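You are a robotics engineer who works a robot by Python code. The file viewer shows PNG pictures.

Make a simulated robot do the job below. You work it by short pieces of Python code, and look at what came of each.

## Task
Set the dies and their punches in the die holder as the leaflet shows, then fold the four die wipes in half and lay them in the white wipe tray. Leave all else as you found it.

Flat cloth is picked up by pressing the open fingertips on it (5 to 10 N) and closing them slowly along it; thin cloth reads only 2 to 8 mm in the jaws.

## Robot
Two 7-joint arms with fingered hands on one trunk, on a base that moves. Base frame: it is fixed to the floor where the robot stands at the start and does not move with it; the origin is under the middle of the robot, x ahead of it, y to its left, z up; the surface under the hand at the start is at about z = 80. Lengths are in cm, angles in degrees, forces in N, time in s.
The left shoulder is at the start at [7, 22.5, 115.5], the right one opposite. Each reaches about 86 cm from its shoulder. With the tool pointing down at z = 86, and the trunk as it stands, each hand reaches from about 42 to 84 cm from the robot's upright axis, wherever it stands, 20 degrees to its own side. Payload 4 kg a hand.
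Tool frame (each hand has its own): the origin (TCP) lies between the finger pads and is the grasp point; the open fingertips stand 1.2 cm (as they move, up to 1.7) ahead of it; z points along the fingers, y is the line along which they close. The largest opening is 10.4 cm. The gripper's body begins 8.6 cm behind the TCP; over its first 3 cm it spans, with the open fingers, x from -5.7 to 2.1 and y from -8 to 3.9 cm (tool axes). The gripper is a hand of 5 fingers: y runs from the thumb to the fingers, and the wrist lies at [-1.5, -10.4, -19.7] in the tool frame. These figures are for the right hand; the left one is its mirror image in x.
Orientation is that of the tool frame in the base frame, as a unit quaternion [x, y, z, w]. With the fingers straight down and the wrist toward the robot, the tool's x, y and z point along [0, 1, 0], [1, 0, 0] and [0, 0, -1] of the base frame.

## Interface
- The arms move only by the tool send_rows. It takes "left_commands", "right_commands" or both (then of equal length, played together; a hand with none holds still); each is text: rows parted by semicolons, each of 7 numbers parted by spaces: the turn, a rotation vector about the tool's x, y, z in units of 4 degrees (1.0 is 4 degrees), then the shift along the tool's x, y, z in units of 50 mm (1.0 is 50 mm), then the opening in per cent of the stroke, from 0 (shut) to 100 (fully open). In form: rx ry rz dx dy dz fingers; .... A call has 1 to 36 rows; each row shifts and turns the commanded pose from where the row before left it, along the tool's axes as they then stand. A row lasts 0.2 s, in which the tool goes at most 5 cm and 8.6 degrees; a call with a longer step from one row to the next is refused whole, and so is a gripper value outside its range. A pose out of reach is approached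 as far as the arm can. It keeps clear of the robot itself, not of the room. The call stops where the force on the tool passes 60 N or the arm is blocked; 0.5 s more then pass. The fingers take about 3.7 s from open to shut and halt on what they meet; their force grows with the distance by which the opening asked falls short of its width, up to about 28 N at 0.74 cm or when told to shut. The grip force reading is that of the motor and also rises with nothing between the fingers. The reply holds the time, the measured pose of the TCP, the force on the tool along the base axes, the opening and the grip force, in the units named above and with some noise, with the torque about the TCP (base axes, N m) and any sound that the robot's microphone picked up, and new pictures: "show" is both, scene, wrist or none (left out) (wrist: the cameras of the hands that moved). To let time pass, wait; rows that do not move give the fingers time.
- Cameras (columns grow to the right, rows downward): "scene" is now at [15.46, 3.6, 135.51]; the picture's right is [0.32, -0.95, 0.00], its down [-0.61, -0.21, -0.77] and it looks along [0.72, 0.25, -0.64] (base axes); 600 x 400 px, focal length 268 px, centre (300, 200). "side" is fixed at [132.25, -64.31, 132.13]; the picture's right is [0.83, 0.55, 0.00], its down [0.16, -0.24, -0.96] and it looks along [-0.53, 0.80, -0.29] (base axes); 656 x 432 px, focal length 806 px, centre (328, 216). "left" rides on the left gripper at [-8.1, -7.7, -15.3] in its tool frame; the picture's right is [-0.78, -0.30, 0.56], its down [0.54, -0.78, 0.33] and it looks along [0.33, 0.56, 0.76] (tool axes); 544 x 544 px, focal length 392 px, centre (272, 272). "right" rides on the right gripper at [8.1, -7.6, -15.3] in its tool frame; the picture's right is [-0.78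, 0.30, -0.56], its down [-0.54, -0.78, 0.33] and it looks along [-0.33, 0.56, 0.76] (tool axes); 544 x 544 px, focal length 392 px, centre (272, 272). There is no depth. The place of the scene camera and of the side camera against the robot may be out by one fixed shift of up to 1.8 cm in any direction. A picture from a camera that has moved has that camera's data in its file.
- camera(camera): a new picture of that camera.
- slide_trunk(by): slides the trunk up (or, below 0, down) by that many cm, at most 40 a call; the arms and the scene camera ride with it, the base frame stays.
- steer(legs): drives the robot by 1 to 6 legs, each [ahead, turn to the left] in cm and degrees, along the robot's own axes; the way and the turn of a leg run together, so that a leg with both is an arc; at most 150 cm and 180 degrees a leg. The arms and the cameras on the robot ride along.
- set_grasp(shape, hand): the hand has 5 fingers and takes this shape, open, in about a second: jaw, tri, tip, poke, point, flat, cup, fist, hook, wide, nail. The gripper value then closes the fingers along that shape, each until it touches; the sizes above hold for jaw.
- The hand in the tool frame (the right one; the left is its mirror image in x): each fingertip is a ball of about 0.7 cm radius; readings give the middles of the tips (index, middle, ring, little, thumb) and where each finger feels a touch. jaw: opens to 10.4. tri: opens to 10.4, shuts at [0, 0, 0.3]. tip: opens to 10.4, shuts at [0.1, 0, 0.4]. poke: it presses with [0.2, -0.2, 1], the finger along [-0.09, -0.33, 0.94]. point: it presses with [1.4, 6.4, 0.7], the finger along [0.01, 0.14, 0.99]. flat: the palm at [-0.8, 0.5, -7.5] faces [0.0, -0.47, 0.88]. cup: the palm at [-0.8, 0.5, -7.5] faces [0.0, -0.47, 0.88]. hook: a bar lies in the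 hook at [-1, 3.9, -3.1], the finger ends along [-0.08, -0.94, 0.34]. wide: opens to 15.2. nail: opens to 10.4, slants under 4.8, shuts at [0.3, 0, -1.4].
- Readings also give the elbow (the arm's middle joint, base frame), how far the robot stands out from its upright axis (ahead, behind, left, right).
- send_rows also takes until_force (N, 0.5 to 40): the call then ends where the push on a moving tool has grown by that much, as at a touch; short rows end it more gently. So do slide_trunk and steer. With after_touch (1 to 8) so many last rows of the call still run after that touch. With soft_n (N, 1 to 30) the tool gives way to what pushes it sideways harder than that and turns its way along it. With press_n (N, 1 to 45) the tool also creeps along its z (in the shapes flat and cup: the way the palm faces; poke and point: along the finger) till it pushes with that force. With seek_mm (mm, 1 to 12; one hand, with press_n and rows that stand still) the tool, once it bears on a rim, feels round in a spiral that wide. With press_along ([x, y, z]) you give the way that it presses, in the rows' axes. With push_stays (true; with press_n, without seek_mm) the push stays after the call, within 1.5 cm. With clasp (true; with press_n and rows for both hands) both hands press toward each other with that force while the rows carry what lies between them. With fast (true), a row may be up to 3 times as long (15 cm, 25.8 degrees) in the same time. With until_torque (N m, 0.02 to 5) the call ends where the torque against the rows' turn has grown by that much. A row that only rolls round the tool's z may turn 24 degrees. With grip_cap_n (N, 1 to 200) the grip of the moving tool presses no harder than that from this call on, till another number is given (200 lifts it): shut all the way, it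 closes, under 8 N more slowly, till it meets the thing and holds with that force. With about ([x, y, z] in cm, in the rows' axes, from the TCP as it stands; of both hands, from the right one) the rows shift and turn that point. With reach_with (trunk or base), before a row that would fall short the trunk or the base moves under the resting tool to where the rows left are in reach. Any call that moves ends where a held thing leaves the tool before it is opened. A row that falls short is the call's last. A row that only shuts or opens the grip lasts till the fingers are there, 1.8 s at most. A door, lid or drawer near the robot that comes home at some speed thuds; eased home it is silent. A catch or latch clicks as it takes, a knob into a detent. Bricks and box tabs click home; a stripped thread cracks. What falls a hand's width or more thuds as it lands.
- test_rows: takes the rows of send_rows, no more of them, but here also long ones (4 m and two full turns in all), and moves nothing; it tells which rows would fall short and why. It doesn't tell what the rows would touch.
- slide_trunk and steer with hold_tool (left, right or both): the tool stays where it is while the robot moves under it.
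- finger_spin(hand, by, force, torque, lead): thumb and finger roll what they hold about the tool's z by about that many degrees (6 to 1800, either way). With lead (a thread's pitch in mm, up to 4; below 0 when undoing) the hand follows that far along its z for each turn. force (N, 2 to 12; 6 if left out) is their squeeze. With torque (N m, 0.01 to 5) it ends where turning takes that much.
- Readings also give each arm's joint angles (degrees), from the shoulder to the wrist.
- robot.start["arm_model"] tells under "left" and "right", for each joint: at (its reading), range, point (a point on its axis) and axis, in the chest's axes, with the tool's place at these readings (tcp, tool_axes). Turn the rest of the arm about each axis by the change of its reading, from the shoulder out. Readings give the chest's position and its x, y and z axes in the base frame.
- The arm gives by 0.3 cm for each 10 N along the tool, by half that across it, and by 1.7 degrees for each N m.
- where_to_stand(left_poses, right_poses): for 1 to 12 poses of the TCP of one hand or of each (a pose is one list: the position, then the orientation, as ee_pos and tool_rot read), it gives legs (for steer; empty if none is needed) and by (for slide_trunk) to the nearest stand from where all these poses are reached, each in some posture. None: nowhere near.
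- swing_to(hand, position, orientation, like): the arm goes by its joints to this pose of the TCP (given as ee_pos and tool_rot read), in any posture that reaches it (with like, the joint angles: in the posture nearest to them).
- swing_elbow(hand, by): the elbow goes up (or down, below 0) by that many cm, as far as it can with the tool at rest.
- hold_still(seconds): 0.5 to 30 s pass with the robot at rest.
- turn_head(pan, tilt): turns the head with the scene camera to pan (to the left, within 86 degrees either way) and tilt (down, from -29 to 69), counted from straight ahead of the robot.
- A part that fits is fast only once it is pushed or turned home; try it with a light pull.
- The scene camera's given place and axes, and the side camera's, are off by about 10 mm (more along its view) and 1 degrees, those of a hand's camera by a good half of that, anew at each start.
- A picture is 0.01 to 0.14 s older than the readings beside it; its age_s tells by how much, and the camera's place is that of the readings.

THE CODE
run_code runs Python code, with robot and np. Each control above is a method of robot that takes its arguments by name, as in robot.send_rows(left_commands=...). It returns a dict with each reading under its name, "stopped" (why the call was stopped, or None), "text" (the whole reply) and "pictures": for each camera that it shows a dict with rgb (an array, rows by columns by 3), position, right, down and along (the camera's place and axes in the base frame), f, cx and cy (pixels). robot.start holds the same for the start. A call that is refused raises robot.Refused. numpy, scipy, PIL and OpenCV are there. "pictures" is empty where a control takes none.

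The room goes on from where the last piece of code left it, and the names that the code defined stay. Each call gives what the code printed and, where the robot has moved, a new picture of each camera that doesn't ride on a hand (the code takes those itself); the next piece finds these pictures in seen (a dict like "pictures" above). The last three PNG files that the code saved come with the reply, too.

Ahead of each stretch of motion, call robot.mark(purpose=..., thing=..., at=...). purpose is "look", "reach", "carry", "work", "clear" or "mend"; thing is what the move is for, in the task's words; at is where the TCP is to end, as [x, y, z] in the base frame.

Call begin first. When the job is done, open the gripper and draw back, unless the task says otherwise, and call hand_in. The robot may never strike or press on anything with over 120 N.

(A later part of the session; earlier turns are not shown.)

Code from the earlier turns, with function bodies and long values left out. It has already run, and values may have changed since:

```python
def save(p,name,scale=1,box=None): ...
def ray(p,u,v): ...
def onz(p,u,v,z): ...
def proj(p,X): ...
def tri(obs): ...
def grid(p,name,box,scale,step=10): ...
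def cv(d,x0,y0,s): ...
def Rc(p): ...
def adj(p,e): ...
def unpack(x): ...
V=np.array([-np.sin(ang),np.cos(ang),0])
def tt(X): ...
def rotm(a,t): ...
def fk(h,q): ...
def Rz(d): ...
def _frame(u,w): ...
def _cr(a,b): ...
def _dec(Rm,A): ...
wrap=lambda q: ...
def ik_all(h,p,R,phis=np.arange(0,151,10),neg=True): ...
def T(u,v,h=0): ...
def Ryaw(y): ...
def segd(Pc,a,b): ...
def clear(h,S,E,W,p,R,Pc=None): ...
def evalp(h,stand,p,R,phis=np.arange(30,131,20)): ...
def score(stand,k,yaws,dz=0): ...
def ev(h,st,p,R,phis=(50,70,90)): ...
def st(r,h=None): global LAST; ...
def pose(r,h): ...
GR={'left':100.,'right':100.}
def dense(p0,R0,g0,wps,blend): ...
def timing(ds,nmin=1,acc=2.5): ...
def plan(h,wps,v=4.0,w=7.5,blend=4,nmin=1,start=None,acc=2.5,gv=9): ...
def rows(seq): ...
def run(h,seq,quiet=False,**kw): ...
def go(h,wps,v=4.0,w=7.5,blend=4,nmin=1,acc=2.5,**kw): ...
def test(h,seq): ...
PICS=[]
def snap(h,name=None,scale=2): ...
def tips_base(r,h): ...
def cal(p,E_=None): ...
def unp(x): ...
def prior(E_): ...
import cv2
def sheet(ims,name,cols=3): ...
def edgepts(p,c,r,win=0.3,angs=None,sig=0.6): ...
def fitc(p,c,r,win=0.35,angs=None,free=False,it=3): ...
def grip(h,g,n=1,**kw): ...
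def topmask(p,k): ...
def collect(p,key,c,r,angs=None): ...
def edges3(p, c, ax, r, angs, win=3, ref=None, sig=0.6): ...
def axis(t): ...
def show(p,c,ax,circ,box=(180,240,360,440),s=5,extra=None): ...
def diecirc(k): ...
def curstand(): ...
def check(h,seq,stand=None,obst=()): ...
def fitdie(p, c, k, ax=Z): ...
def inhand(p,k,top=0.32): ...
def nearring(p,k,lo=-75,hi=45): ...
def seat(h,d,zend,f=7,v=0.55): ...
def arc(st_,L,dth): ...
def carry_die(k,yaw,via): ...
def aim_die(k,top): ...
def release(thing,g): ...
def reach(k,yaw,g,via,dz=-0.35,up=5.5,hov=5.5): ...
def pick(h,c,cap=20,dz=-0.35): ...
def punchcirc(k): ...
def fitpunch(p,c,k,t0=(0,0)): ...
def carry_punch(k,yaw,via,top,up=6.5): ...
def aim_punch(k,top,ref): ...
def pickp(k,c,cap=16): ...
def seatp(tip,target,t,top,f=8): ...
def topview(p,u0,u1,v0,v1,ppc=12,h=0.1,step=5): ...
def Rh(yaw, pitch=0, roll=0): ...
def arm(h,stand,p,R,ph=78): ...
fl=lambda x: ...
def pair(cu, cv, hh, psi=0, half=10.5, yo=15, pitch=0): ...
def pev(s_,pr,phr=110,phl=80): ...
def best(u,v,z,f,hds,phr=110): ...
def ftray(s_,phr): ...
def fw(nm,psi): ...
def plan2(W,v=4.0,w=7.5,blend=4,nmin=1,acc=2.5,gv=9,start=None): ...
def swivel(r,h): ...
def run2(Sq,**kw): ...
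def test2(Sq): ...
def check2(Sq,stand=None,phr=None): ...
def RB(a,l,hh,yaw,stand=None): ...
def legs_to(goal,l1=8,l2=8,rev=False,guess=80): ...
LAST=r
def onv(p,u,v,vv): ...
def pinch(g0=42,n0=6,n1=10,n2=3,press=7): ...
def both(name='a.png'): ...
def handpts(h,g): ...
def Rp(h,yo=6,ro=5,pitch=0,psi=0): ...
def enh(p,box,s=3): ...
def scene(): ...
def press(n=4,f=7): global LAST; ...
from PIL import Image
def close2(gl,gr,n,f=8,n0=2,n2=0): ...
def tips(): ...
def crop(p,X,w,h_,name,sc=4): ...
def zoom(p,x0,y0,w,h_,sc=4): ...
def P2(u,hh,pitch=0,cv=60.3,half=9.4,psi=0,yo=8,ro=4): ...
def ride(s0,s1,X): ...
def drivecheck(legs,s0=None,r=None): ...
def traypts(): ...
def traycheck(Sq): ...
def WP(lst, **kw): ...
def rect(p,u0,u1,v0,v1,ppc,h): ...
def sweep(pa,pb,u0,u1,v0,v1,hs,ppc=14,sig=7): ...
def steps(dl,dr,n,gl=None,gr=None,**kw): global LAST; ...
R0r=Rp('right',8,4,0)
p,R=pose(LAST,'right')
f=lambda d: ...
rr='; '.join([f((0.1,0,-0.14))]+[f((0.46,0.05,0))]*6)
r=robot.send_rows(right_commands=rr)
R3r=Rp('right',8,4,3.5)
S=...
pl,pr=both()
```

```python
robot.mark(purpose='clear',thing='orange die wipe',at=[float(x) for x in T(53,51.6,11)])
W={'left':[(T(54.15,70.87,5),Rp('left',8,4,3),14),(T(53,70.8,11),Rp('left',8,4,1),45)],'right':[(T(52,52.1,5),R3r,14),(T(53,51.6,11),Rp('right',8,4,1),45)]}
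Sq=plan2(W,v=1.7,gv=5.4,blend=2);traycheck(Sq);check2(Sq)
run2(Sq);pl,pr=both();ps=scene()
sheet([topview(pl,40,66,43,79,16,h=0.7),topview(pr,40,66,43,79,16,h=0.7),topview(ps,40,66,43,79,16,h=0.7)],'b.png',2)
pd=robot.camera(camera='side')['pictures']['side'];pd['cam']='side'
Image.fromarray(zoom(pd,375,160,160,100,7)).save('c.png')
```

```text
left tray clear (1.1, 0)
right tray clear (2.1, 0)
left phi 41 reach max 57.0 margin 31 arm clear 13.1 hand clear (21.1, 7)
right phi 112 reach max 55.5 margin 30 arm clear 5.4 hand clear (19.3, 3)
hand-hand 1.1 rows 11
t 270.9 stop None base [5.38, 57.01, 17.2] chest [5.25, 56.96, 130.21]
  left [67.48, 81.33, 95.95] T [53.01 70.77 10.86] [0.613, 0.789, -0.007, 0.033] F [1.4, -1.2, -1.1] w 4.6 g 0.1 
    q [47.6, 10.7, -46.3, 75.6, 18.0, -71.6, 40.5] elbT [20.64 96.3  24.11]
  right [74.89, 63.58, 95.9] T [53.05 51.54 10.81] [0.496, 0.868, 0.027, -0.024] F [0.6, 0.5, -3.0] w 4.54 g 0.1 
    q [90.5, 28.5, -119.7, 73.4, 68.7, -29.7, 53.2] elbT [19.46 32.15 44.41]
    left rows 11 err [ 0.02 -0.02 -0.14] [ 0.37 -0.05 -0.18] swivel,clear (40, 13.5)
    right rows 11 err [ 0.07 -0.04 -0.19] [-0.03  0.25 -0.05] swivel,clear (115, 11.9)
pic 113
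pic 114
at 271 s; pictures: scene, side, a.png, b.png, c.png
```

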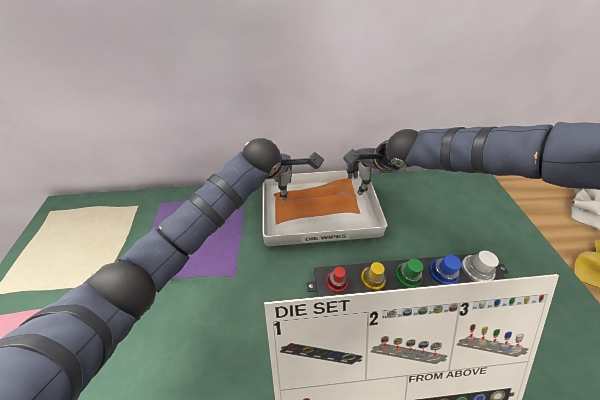

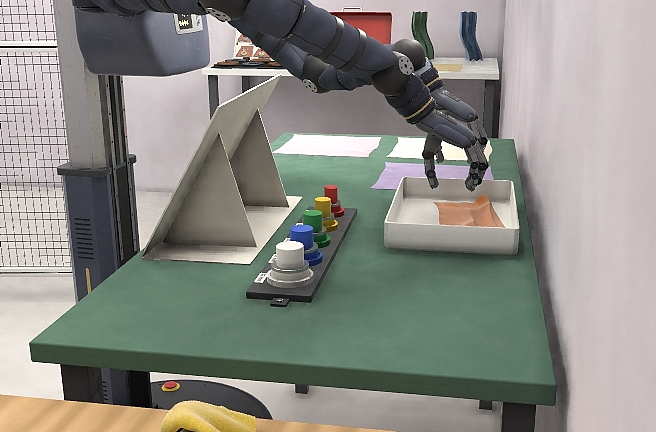

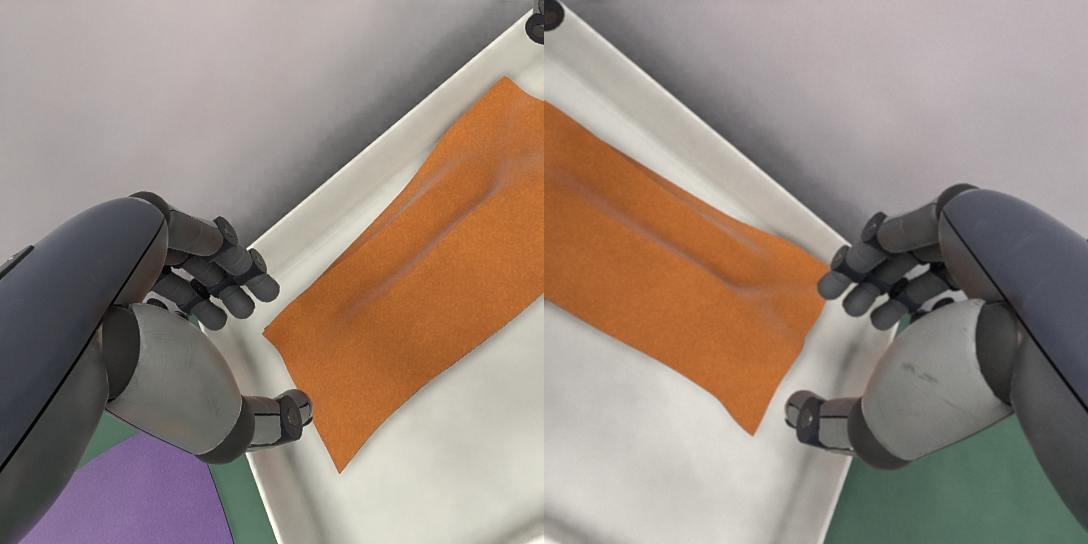

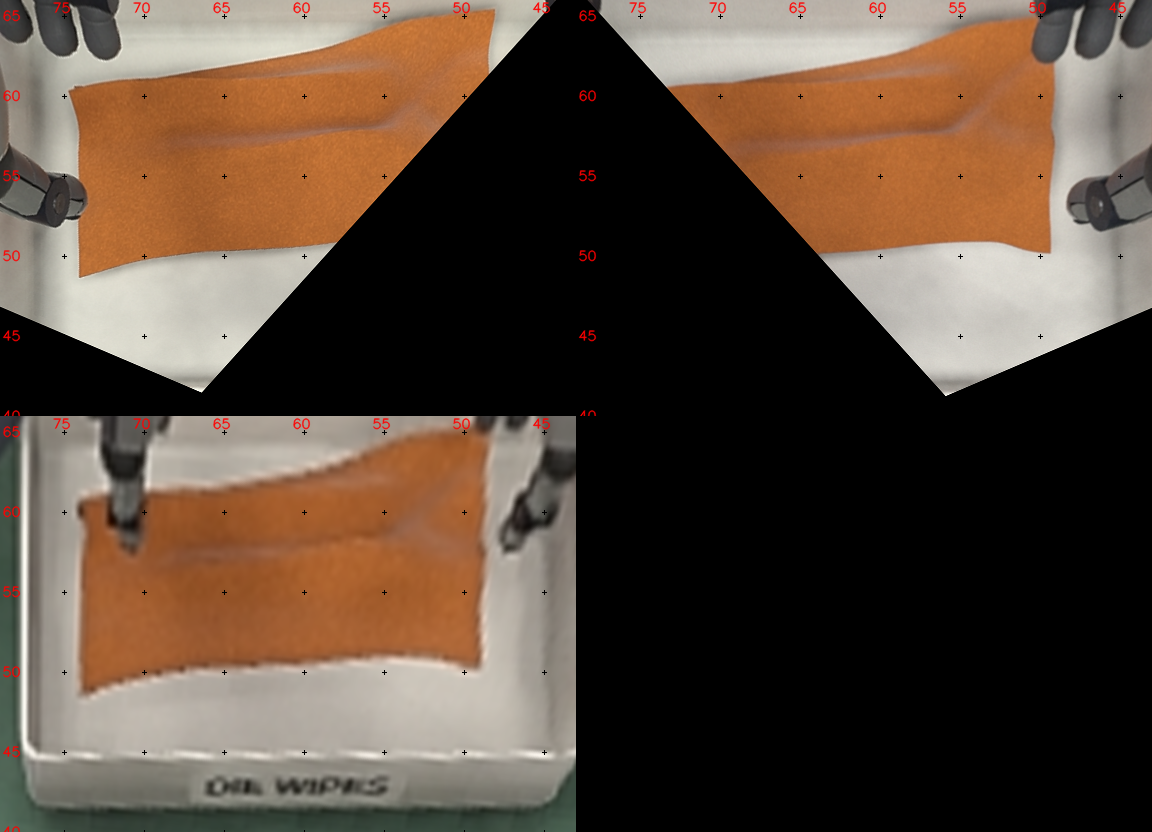

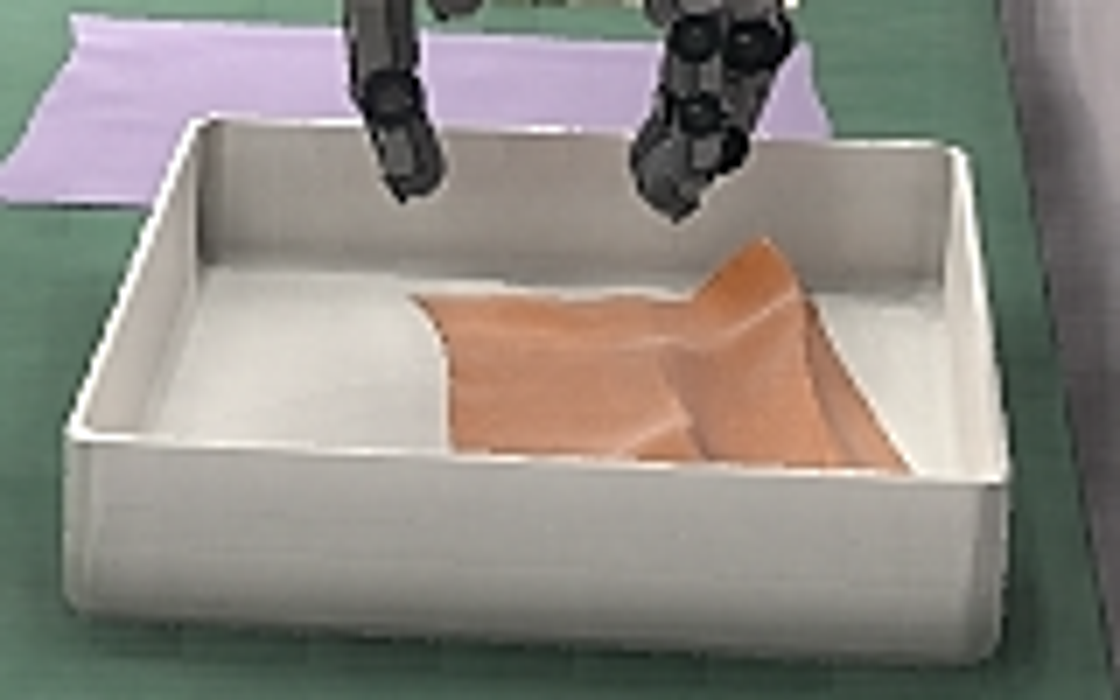

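```python
def enh(p,u0,u1,v0,v1,ppc=26,h=0.9,k=7,s=2.5):
    im=topview(p,u0,u1,v0,v1,ppc,h).astype(np.float32);m=((im[...,0]-im[...,2])>50).astype(np.float32)
    g=im.sum(2);G=lambda x,s:cv2.GaussianBlur(x,(0,0),s)
    a=G(g*m,s)/(G(m,s)+1e-3);mu=np.median(g[m>0]);o=np.clip(128+(a/mu-1)*k*128,0,255)
    out=im.copy();out[m>0]=o[m>0][:,None];return out.astype(np.uint8)
sheet([enh(pl,45,67,45,77,22),enh(pr,45,67,45,77,22)],'a.png',2)
sheet([enh(PICS[99],45,67,45,77,22),enh(PICS[100],45,67,45,77,22)],'b.png',2)
Image.fromarray(zoom(pr,170,220,150,230,5)).save('c.png')
```

```text
at 271 s; pictures: a.png, b.png, c.png
```

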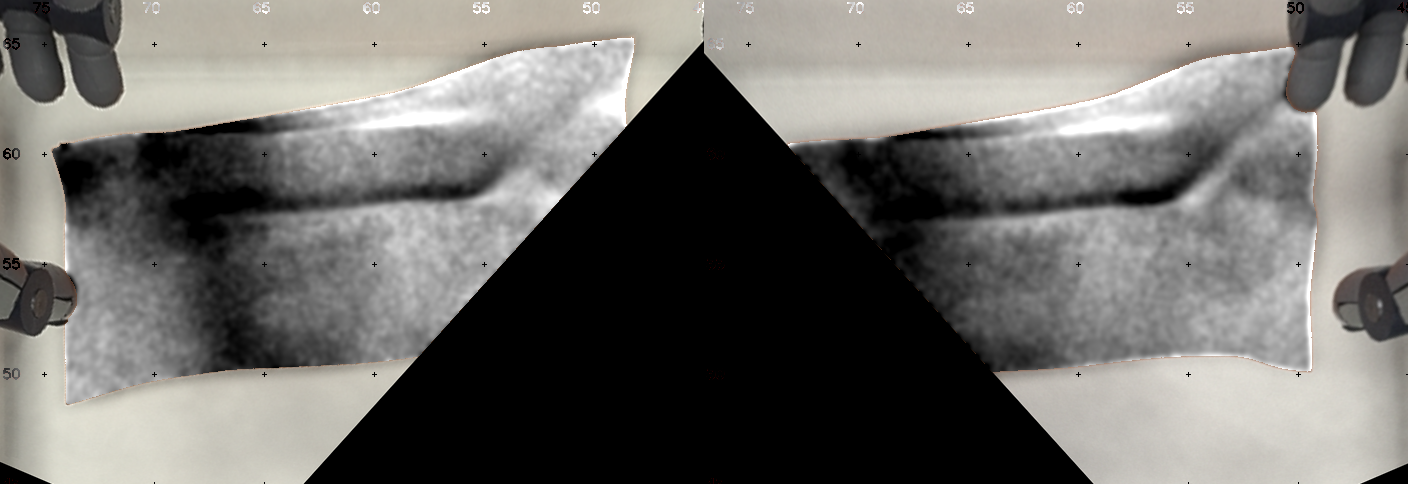

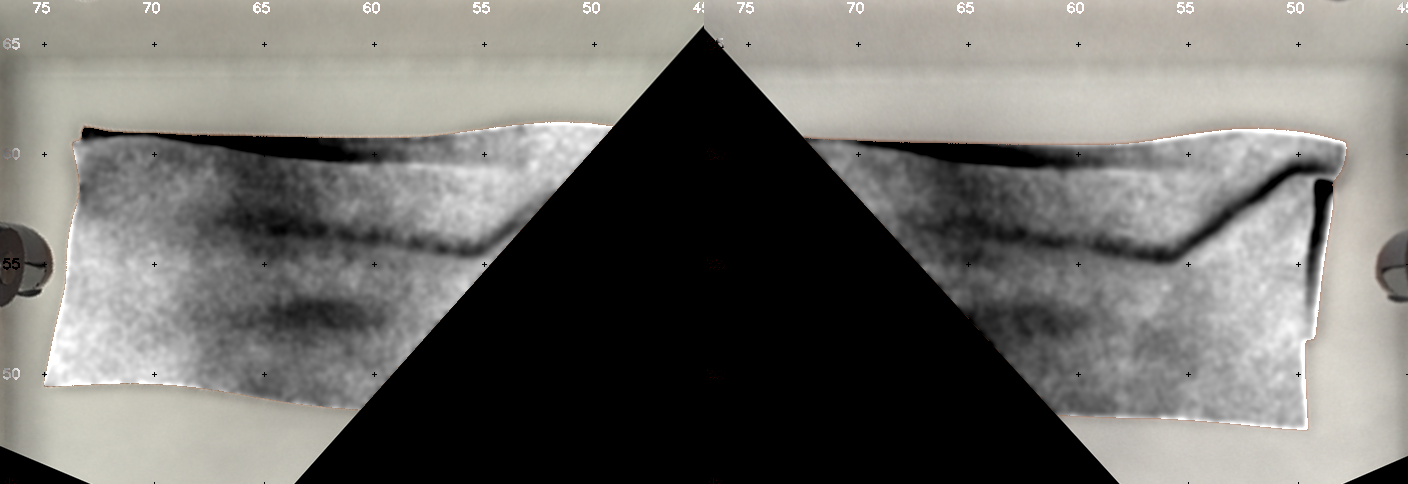

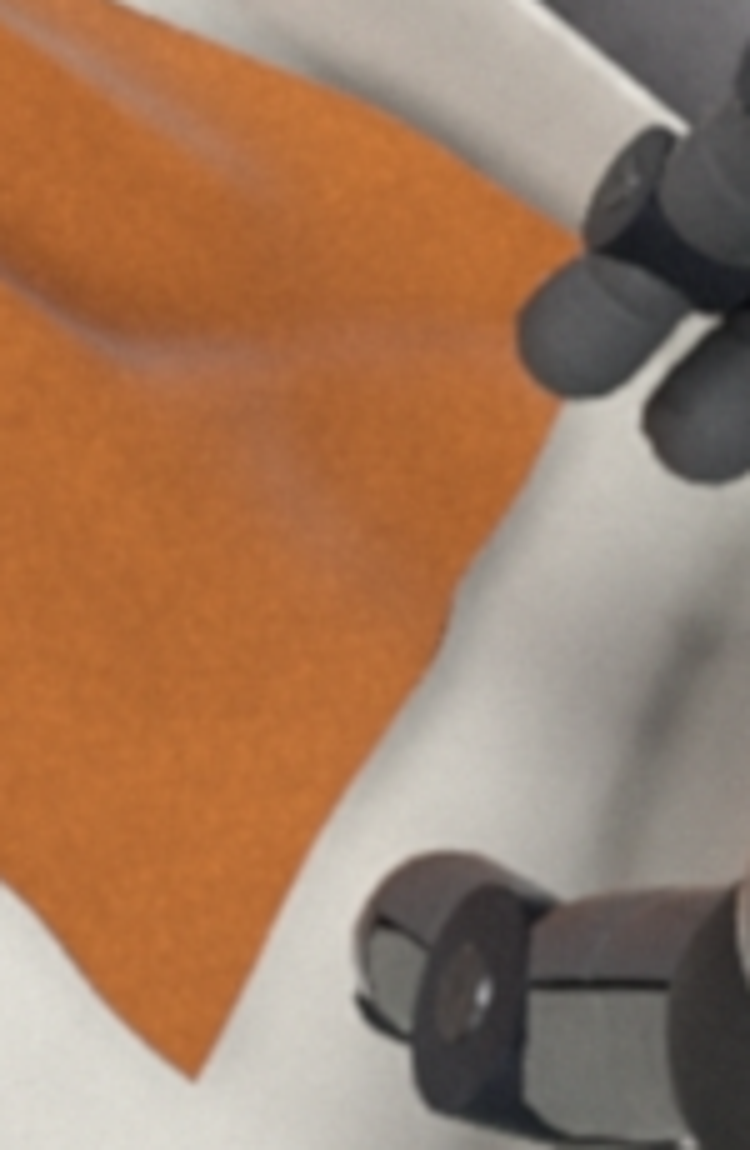

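```python
cd,cl,cr,cs=cal(pd),cal(pl),cal(pr),cal(ps)
def onv(c,px,py,v):
    o,d=ray(c,px,py);t=(v-tt(o)[1])/(d@V);return tt(o+t*d)
for nm,(x,y) in dict(hem=(412,297),valley=(690,300),A=(765,240),B=(815,300)).items(): print(nm,onv(cd,375+x/7,160+y/7,74))
# lines seen by the side camera against the same lines in the right-hand camera
def cross(cA,pA,cB,polyB):
    o,d=ray(cA,*pA);best=None
    P=np.array(polyB,float);Q=np.vstack([np.linspace(P[i],P[i+1],40) for i in range(len(P)-1)])
    ts=np.linspace(110,175,1300);X=o+ts[:,None]*d;uv=proj(cB,X);D=np.linalg.norm(uv[:,None]-Q[None],axis=2).min(1);i=D.argmin();return tt(X[i]),round(D[i],1)
pA=[proj(cr,T(u,v,0.9)) for u,v in((60.4,73),(60.8,68),(61.1,65),(61.7,60),(62,55.5))]
pB=[proj(cr,T(u,v,0.9)) for u,v in((60.5,73),(60.9,68),(61.7,64),(62.6,59),(64.3,54),(64.8,50))]
for x,y in((790,275),(802,310),(806,350),(815,400),(835,450)): print('A',cross(cd,(375+x/7,160+y/7),cr,pA))
for x,y in((820,310),(850,375),(880,430),(908,468)): print('B',cross(cd,(375+x/7,160+y/7),cr,pB))
print(tt(cr['position']),tt(cl['position']))
print(tt(tri([(cl,505,76),(cs,352,178.5)])[0]))
Image.fromarray(zoom(ps,260,165,130,70,9)).save('a.png');Image.fromarray(zoom(pd,430,185,85,50,14)).save('b.png')
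```

```text
hem [48.68 74.    0.56]
valley [56.8  74.    0.84]
A [58.87 74.    2.77]
B [60.4  74.    1.01]
A (array([59.61, 72.24,  2.23]), np.float64(1.3))
A (array([59.95, 69.75,  1.9 ]), np.float64(0.3))
A (array([59.97, 62.23,  2.92]), np.float64(0.1))
A (array([60.13, 55.71,  3.47]), np.float64(0.2))
A (array([60.71, 55.56,  2.18]), np.float64(4.1))
B (array([60.53, 72.97,  1.01]), np.float64(1.3))
B (array([61.4 , 69.89, -0.01]), np.float64(0.0))
B (array([61.94, 58.95,  1.75]), np.float64(0.2))
B (array([62.74, 59.01,  0.7 ]), np.float64(0.1))
[43.86 57.66 25.79] [43.73 64.58 26.43]
[65.44 48.    0.45]
at 271 s; pictures: a.png, b.png
```

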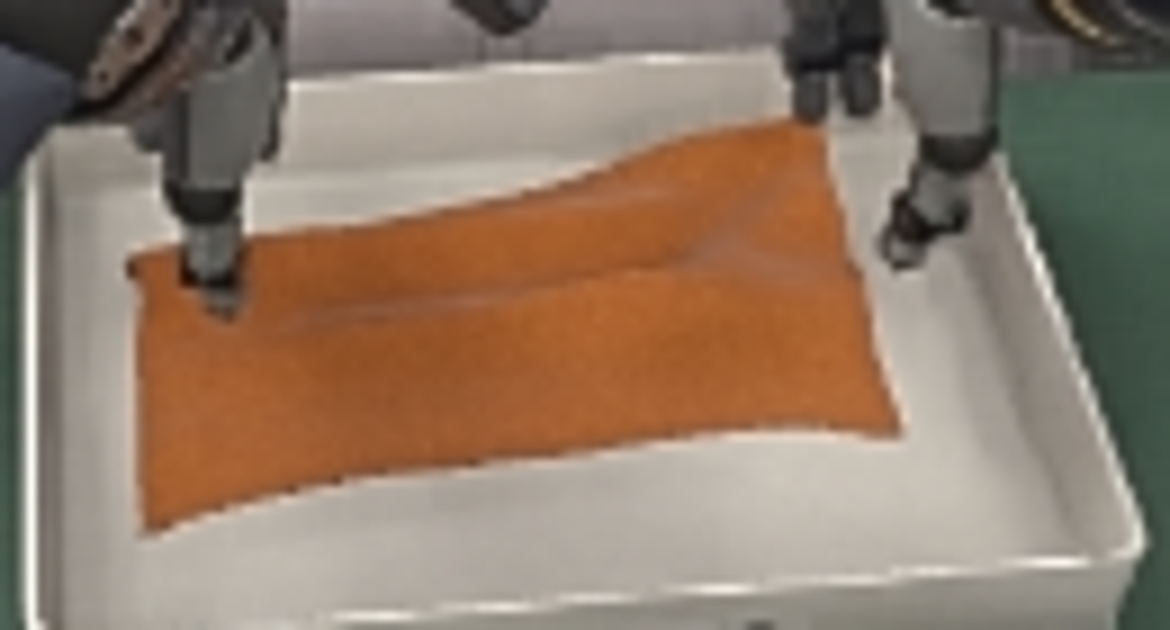

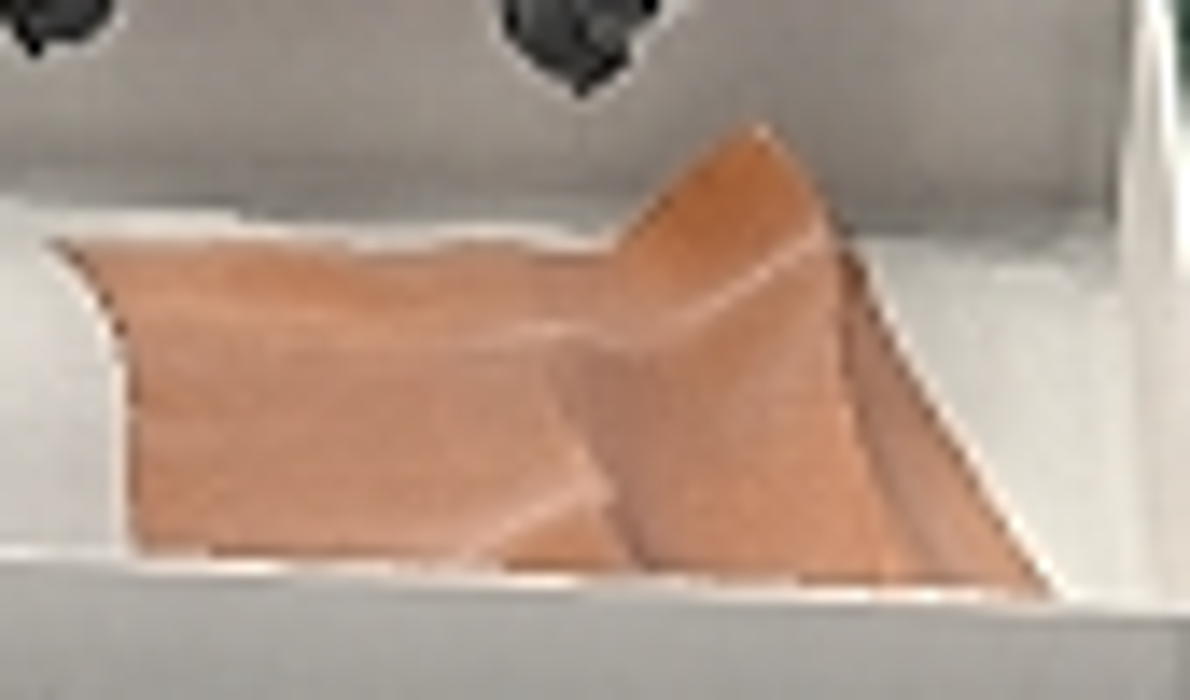

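```python
def handhand(Sq):
    n=max(len(s) for s in Sq.values());m=99
    seq={h:(Sq[h] if h in Sq else [(*pose(LAST,h),GR[h])]*n) for h in('left','right')}
    for (p,R,g),(p2,R2,g2) in zip(seq['right'],seq['left']):
        A_=handpts('right',max(g,10));B_=handpts('left',max(g2,10))
        m=min(m,(np.linalg.norm((A_[:,:3]@R.T+p)[:,None]-(B_[:,:3]@R2.T+p2)[None],axis=2)-A_[:,3][:,None]-B_[:,3][None]).min())
    print('hand-hand',round(float(m),1))
Rr2=Rp('right',8,4,2)
S=plan2({'right':[(T(57.3,55,6),Rr2,8),(T(57.5,55.3,1.72),Rr2,6)]},v=1.5,gv=5.4,blend=2);traycheck(S);check2(S);handhand(S)
S2=plan2({'right':[(T(53,55,1.72),Rr2,6)]},v=0.7,start={'right':S['right'][-1][:2]});handhand(S2)
```

```text
right tray clear (2.0, 13)
right phi 115 reach max 60.7 margin 27 arm clear 5.8 hand clear (21.2, 0)
hand-hand 0.4
hand-hand 4.2
at 271 s; pictures: none, as the robot has not moved
```

```python
robot.mark(purpose='mend',thing='orange die wipe',at=[float(x) for x in T(53,55,1.8)])
S=plan2({'right':[(T(55.5,52,6.3),Rr2,20),(T(57.5,55.3,3.8),Rr2,7),(T(57.5,55.3,1.72),Rr2,6)]},v=1.4,gv=5.4,blend=1.5);traycheck(S);handhand(S)
run2(S);tips();pl,pr=both()
```

```text
right tray clear (2.0, 12)
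hand-hand 1.2
t 273.7 stop None base [5.38, 57.01, 17.2] chest [5.25, 56.98, 130.1]
  left [67.5, 81.36, 95.92] T [53.04 70.79 10.83] [0.613, 0.789, -0.007, 0.033] F [1.1, -0.5, 0.0] w 4.6 g 0.2 
    q [47.7, 10.7, -46.2, 75.6, 18.1, -71.7, 40.4] elbT [20.64 96.3  24.01]
  right [77.52, 68.85, 86.82] T [57.5  55.4   1.73] [0.495, 0.868, 0.034, -0.018] F [0.7, 0.7, -0.8] w 0.55 g 4.2 
    q [76.5, 12.6, -118.1, 44.9, 78.8, -22.1, 39.6] elbT [21.95 40.75 36.51]
    right rows 12 err [-0.04  0.09  0.01] [-0.05  0.17  0.01] swivel,clear (115, 5.8)
left [array([55.94, 69.74, 10.51]), array([56.14, 71.45, 10.44]), array([56.56, 73.06, 10.8 ]), array([56.92, 74.66, 11.92]), array([50.  , 71.16, 10.49])]
right [array([58.  , 56.07,  1.49]), array([58.54, 54.39,  1.35]), array([58.51, 52.79,  1.5 ]), array([58.75, 51.27,  2.77]), array([57.13, 55.31,  1.62])]
pic 115
pic 116
at 274 s; pictures: scene, side, a.png
```

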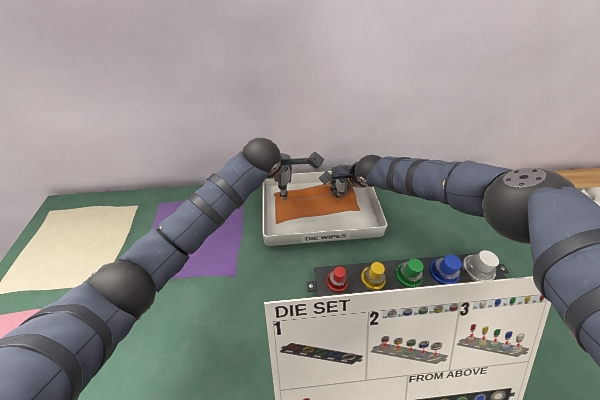

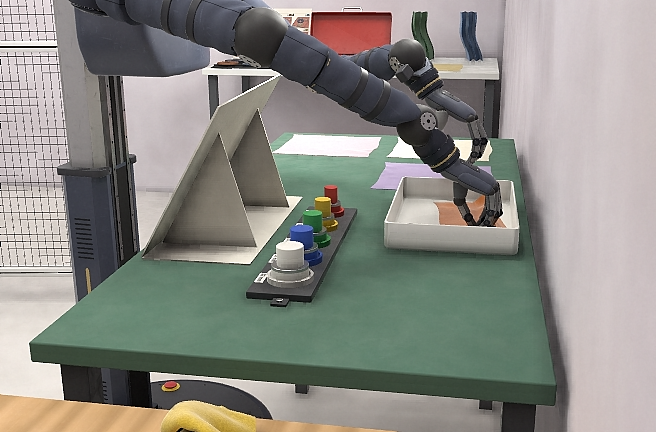

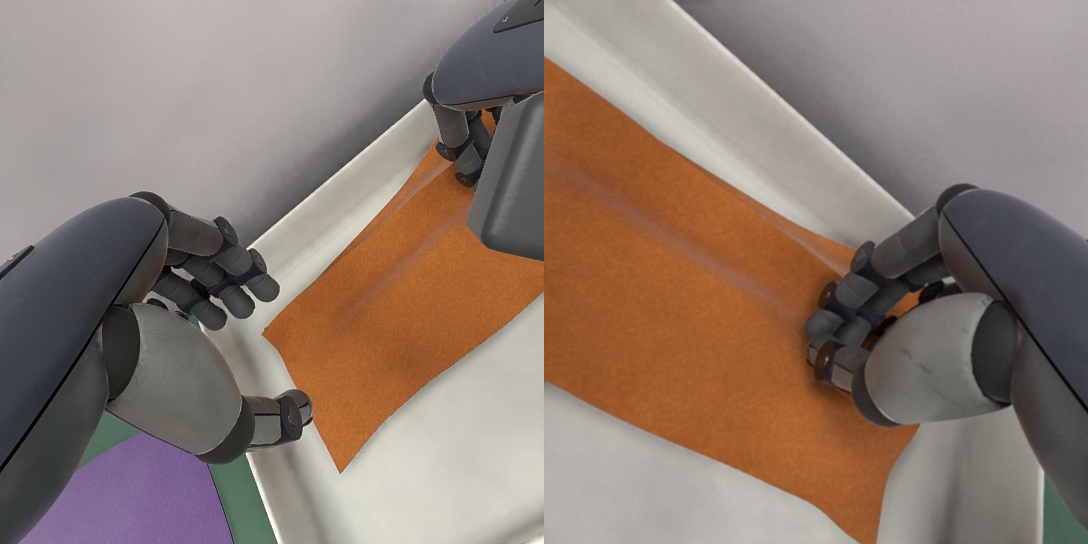

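```python
p,R=pose(LAST,'right');f=lambda d:'0 0 0 %.4f %.4f %.4f 6'%tuple(R.T@(T(*d)-T(0,0,0))/5)
rr='; '.join([f((-0.05,0,-0.15))]+[f((-0.64,0,0))]*7)
r=robot.send_rows(right_commands=rr);st(r,'right');pl,pr=both()
sheet([topview(pl,40,66,43,79,16,h=0.7),topview(pr,40,66,43,79,16,h=0.7)],'b.png',2)
```

```text
t 276.1 stop None base [5.38, 57.01, 17.2] chest [5.23, 56.98, 130.12]
  right [73.4, 67.08, 86.74] T [53.01 55.34  1.65] [0.495, 0.868, 0.035, -0.017] F [2.5, 0.8, 0.6] w 0.32 g 0.4 
    q [79.2, 20.1, -119.9, 63.1, 54.2, -24.7, 65.6] elbT [20.86 36.55 38.11]
pic 117
pic 118
at 276 s; pictures: scene, side, a.png, b.png
```

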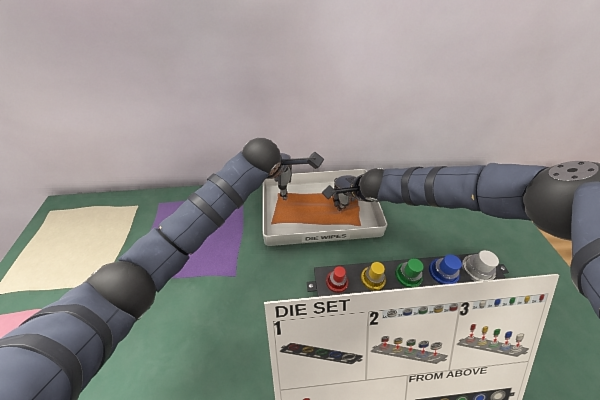

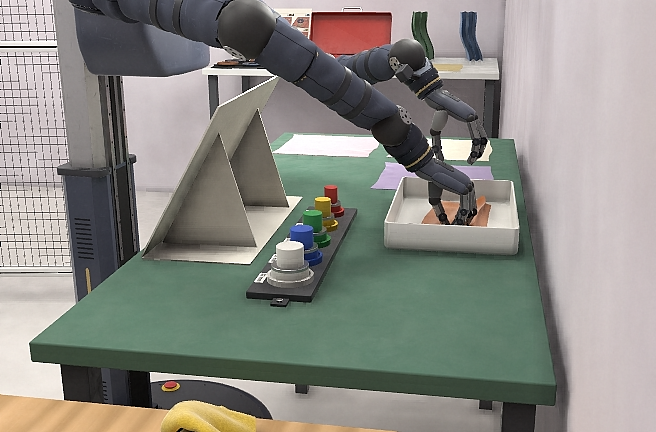

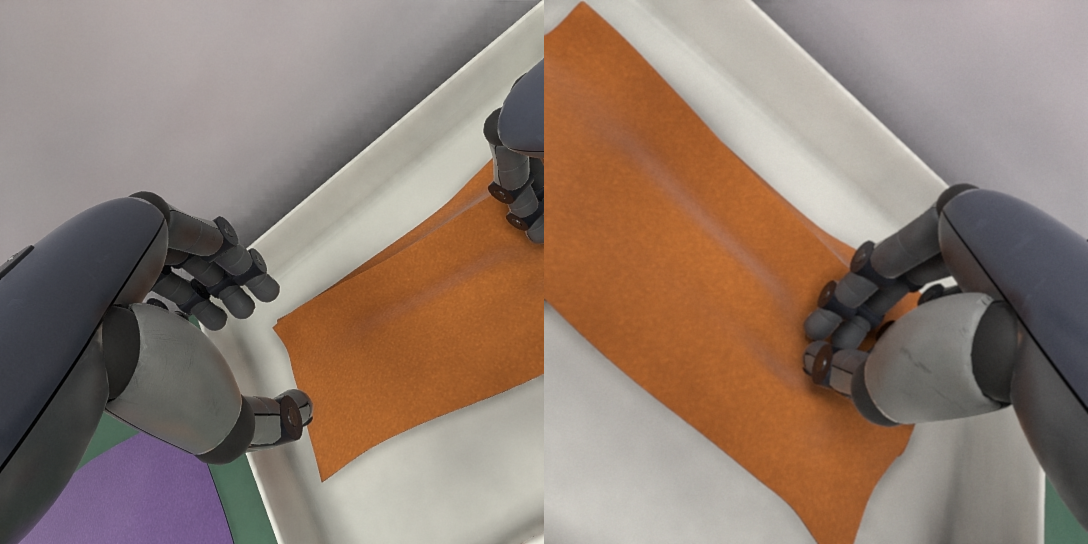

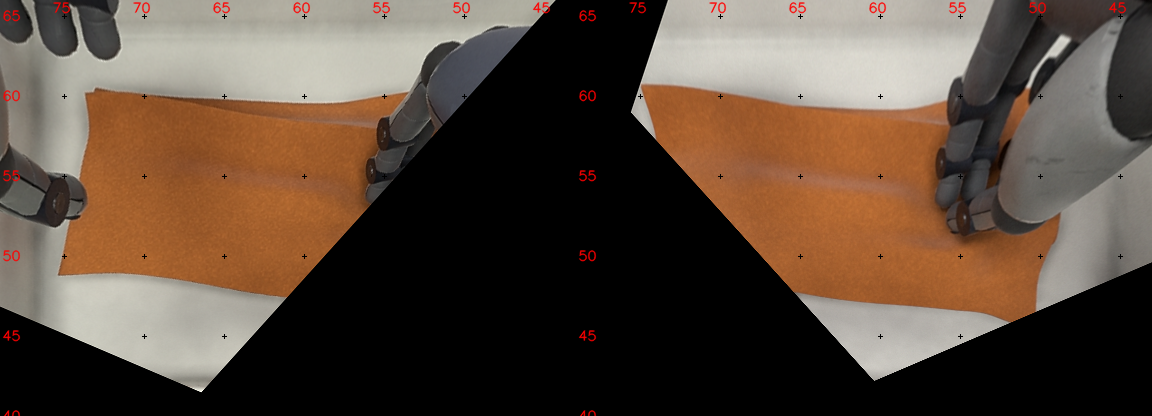

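```python
W={'right':[(T(53.05,55.3,4.5),Rr2,10),(T(55.5,52.3,7.2),Rp('right',8,4,2),40)],'left':[(T(54,70.9,9.8),Rp('left',8,4,1.5),45),(T(57,71.2,7.2),Rp('left',8,4,2),40)]}
Sq=plan2(W,v=1.4,gv=5.4,blend=1.5);traycheck(Sq);handhand(Sq)
run2(Sq);pl,pr=both();ps=scene()
sheet([topview(pl,40,66,43,79,16,h=0.7),topview(pr,40,66,43,79,16,h=0.7),topview(ps,40,66,43,79,16,h=0.7)],'b.png',2)
pd=robot.camera(camera='side')['pictures']['side'];pd['cam']='side'
Image.fromarray(zoom(pd,410,175,105,60,11)).save('c.png')
```

```text
right tray clear (3.8, 10)
left tray clear (2.9, 11)
hand-hand 0.1
t 278.8 stop None base [5.38, 57.01, 17.2] chest [5.26, 56.98, 130.13]
  left [71.02, 83.25, 92.32] T [57.01 71.19  7.23] [0.613, 0.789, -0.006, 0.038] F [0.4, -1.0, 0.2] w 4.2 g 0.1 
    q [50.2, 7.2, -45.8, 60.0, 19.0, -60.5, 36.2] elbT [21.5  94.21 25.01]
  right [76.83, 65.29, 92.21] T [55.5  52.37  7.12] [0.495, 0.868, 0.034, -0.018] F [-0.1, 0.4, -2.3] w 3.95 g 0.1 
    q [85.7, 22.5, -120.9, 62.4, 71.6, -24.7, 49.9] elbT [20.99 35.31 41.71]
    right rows 11 err [-0.03  0.07 -0.08] [-0.05  0.17  0.01] swivel,clear (117, 10.3)
    left rows 11 err [ 0.02 -0.    0.03] [-0.28  0.35 -0.17] swivel,clear (40, 13.8)
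pic 119
pic 120
at 279 s; pictures: scene, side, a.png, b.png, c.png
```

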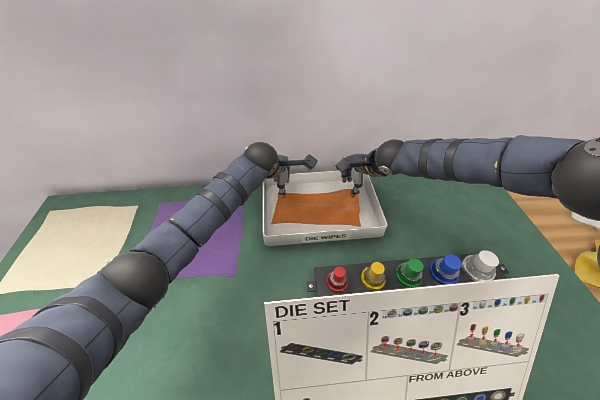

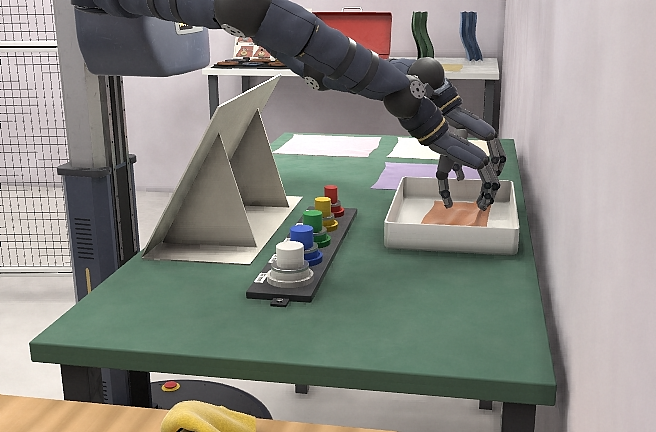

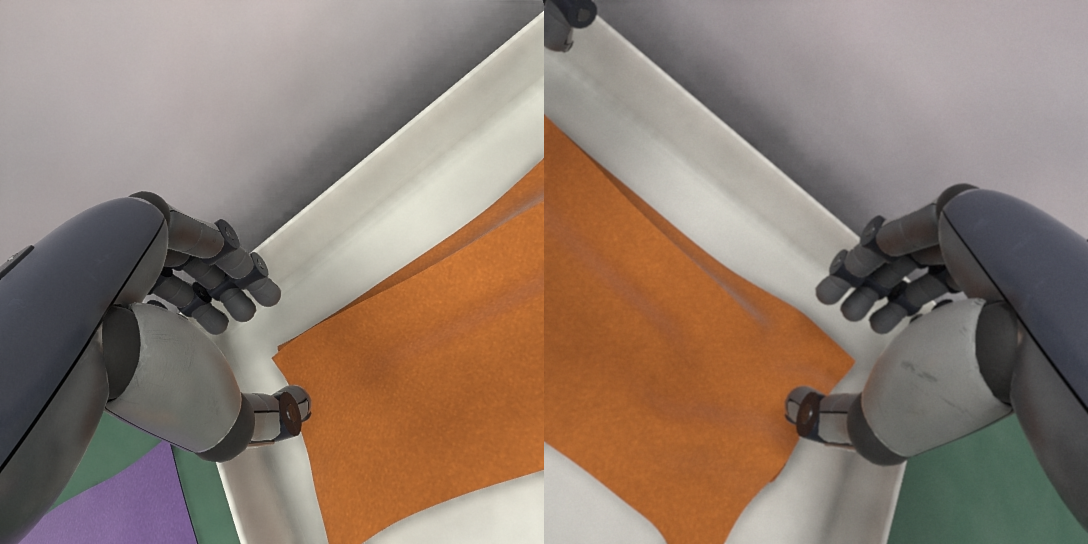

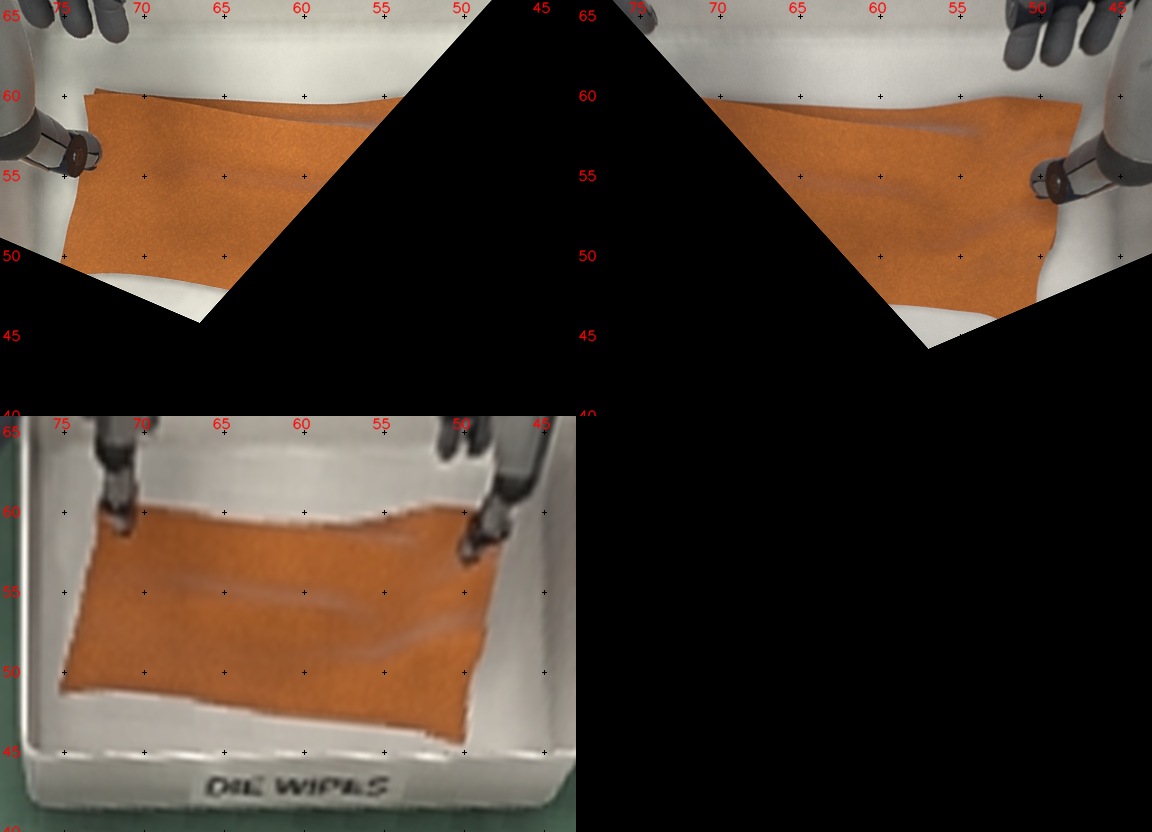

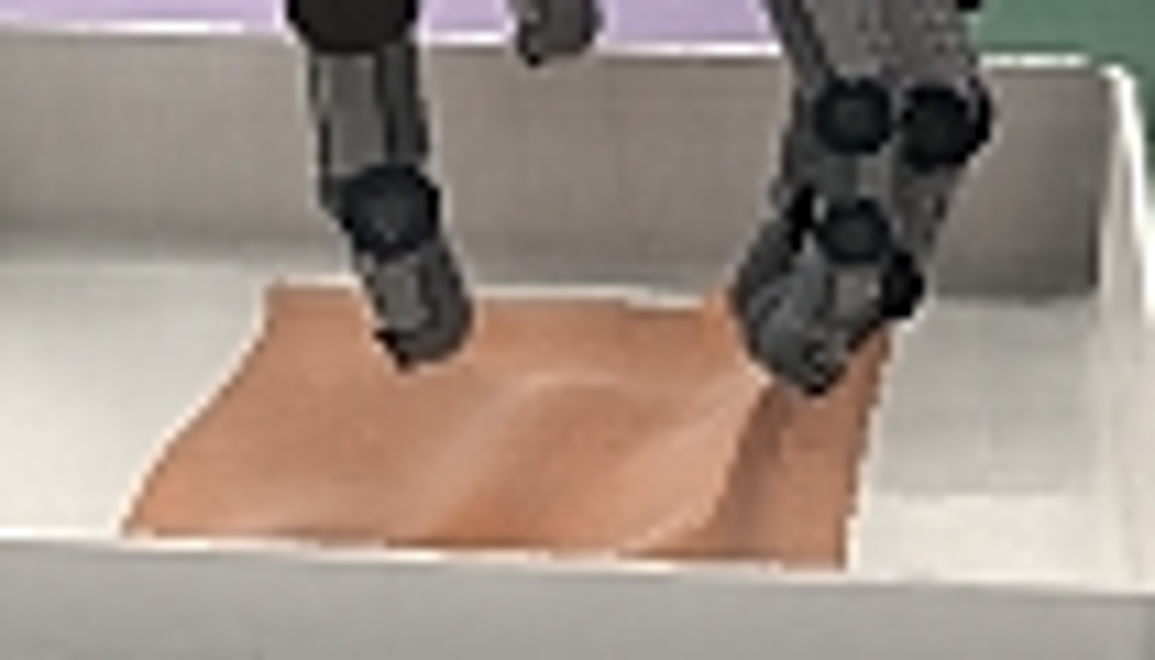

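```python
RL=Rp('left',10,8,2);RR=Rp('right',10,8,2)
W={'right':[(T(56.7,53.6,4.6),RR,27),(T(56.9,54.0,2.1),RR,25)],'left':[(T(58.5,71.1,4.6),RL,33),(T(58.6,71.1,2.1),RL,32)]}
Sq=plan2(W,v=1.0,gv=5.4,blend=1.5);traycheck(Sq);handhand(Sq);check2(Sq);test2(Sq)
```

```text
right tray clear (2.2, 9)
left tray clear (0.9, 9)
hand-hand 1.1
right phi 117 reach max 60.2 margin 26 arm clear 6.2 hand clear (23.1, 0)
left phi 40 reach max 60.4 margin 28 arm clear 13.1 hand clear (24.7, 0)
hand-hand 1.1 rows 9
every row is in reach
at 279 s; pictures: scene, side
```

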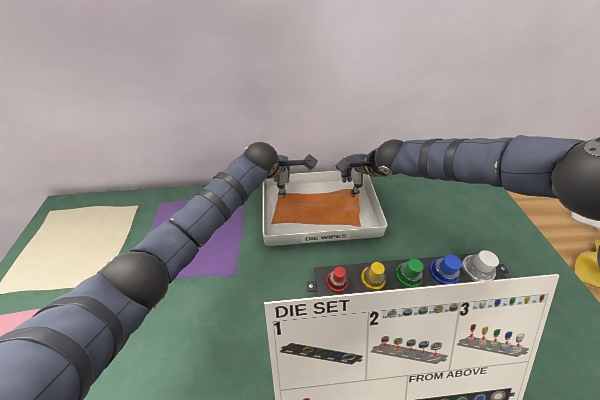

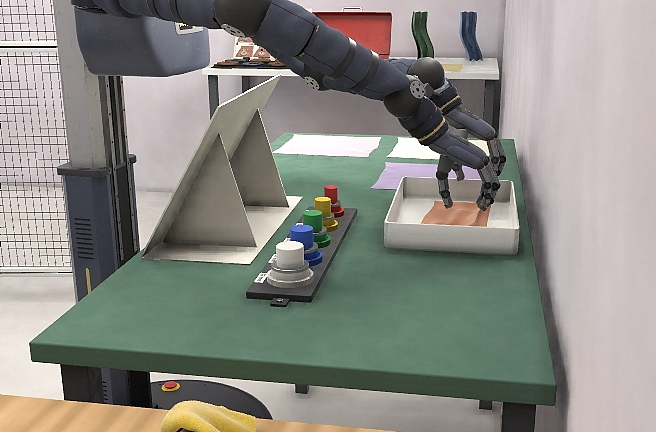

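```python
robot.mark(purpose='mend',thing='orange die wipe',at=[float(x) for x in T(56.9,54,2.1)])
run2(Sq);tips();pl,pr=both()
sheet([zoom(pl,190,230,200,200,3),zoom(pr,154,230,200,200,3)],'b.png',2)
```

```text
t 281.1 stop None base [5.38, 57.01, 17.2] chest [5.25, 56.97, 130.13]
  left [72.59, 83.78, 87.15] T [58.67 71.08  2.06] [0.624, 0.778, -0.016, 0.071] F [1.0, -3.0, 0.6] w 3.55 g 0.0 
    q [49.6, 4.4, -44.7, 46.5, 22.5, -45.9, 30.5] elbT [21.26 92.58 24.71]
  right [77.47, 67.29, 87.13] T [56.85 53.98  2.04] [0.478, 0.875, 0.058, -0.043] F [0.8, -0.1, -1.5] w 2.54 g 0.0 
    q [75.6, 17.3, -114.9, 47.7, 86.5, -18.9, 28.8] elbT [21.01 38.22 36.31]
    right rows 9 err [-0.03 -0.04 -0.06] [ 0.05 -0.1   0.02] swivel,clear (112, 5.4)
    left rows 9 err [ 0.07  0.01 -0.04] [ 0.09 -0.29  0.16] swivel,clear (38, 12.9)
left [array([60.94, 70.09,  2.  ]), array([61.2 , 71.65,  1.71]), array([61.61, 73.32,  1.82]), array([61.88, 75.02,  2.78]), array([56.24, 71.5 ,  1.64])]
right [array([58.74, 54.92,  1.77]), array([59.09, 53.33,  1.65]), array([59.43, 51.69,  1.82]), array([59.81, 50.1 ,  2.84]), array([54.89, 53.66,  1.65])]
pic 121
pic 122
at 281 s; pictures: scene, side, a.png, b.png
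```

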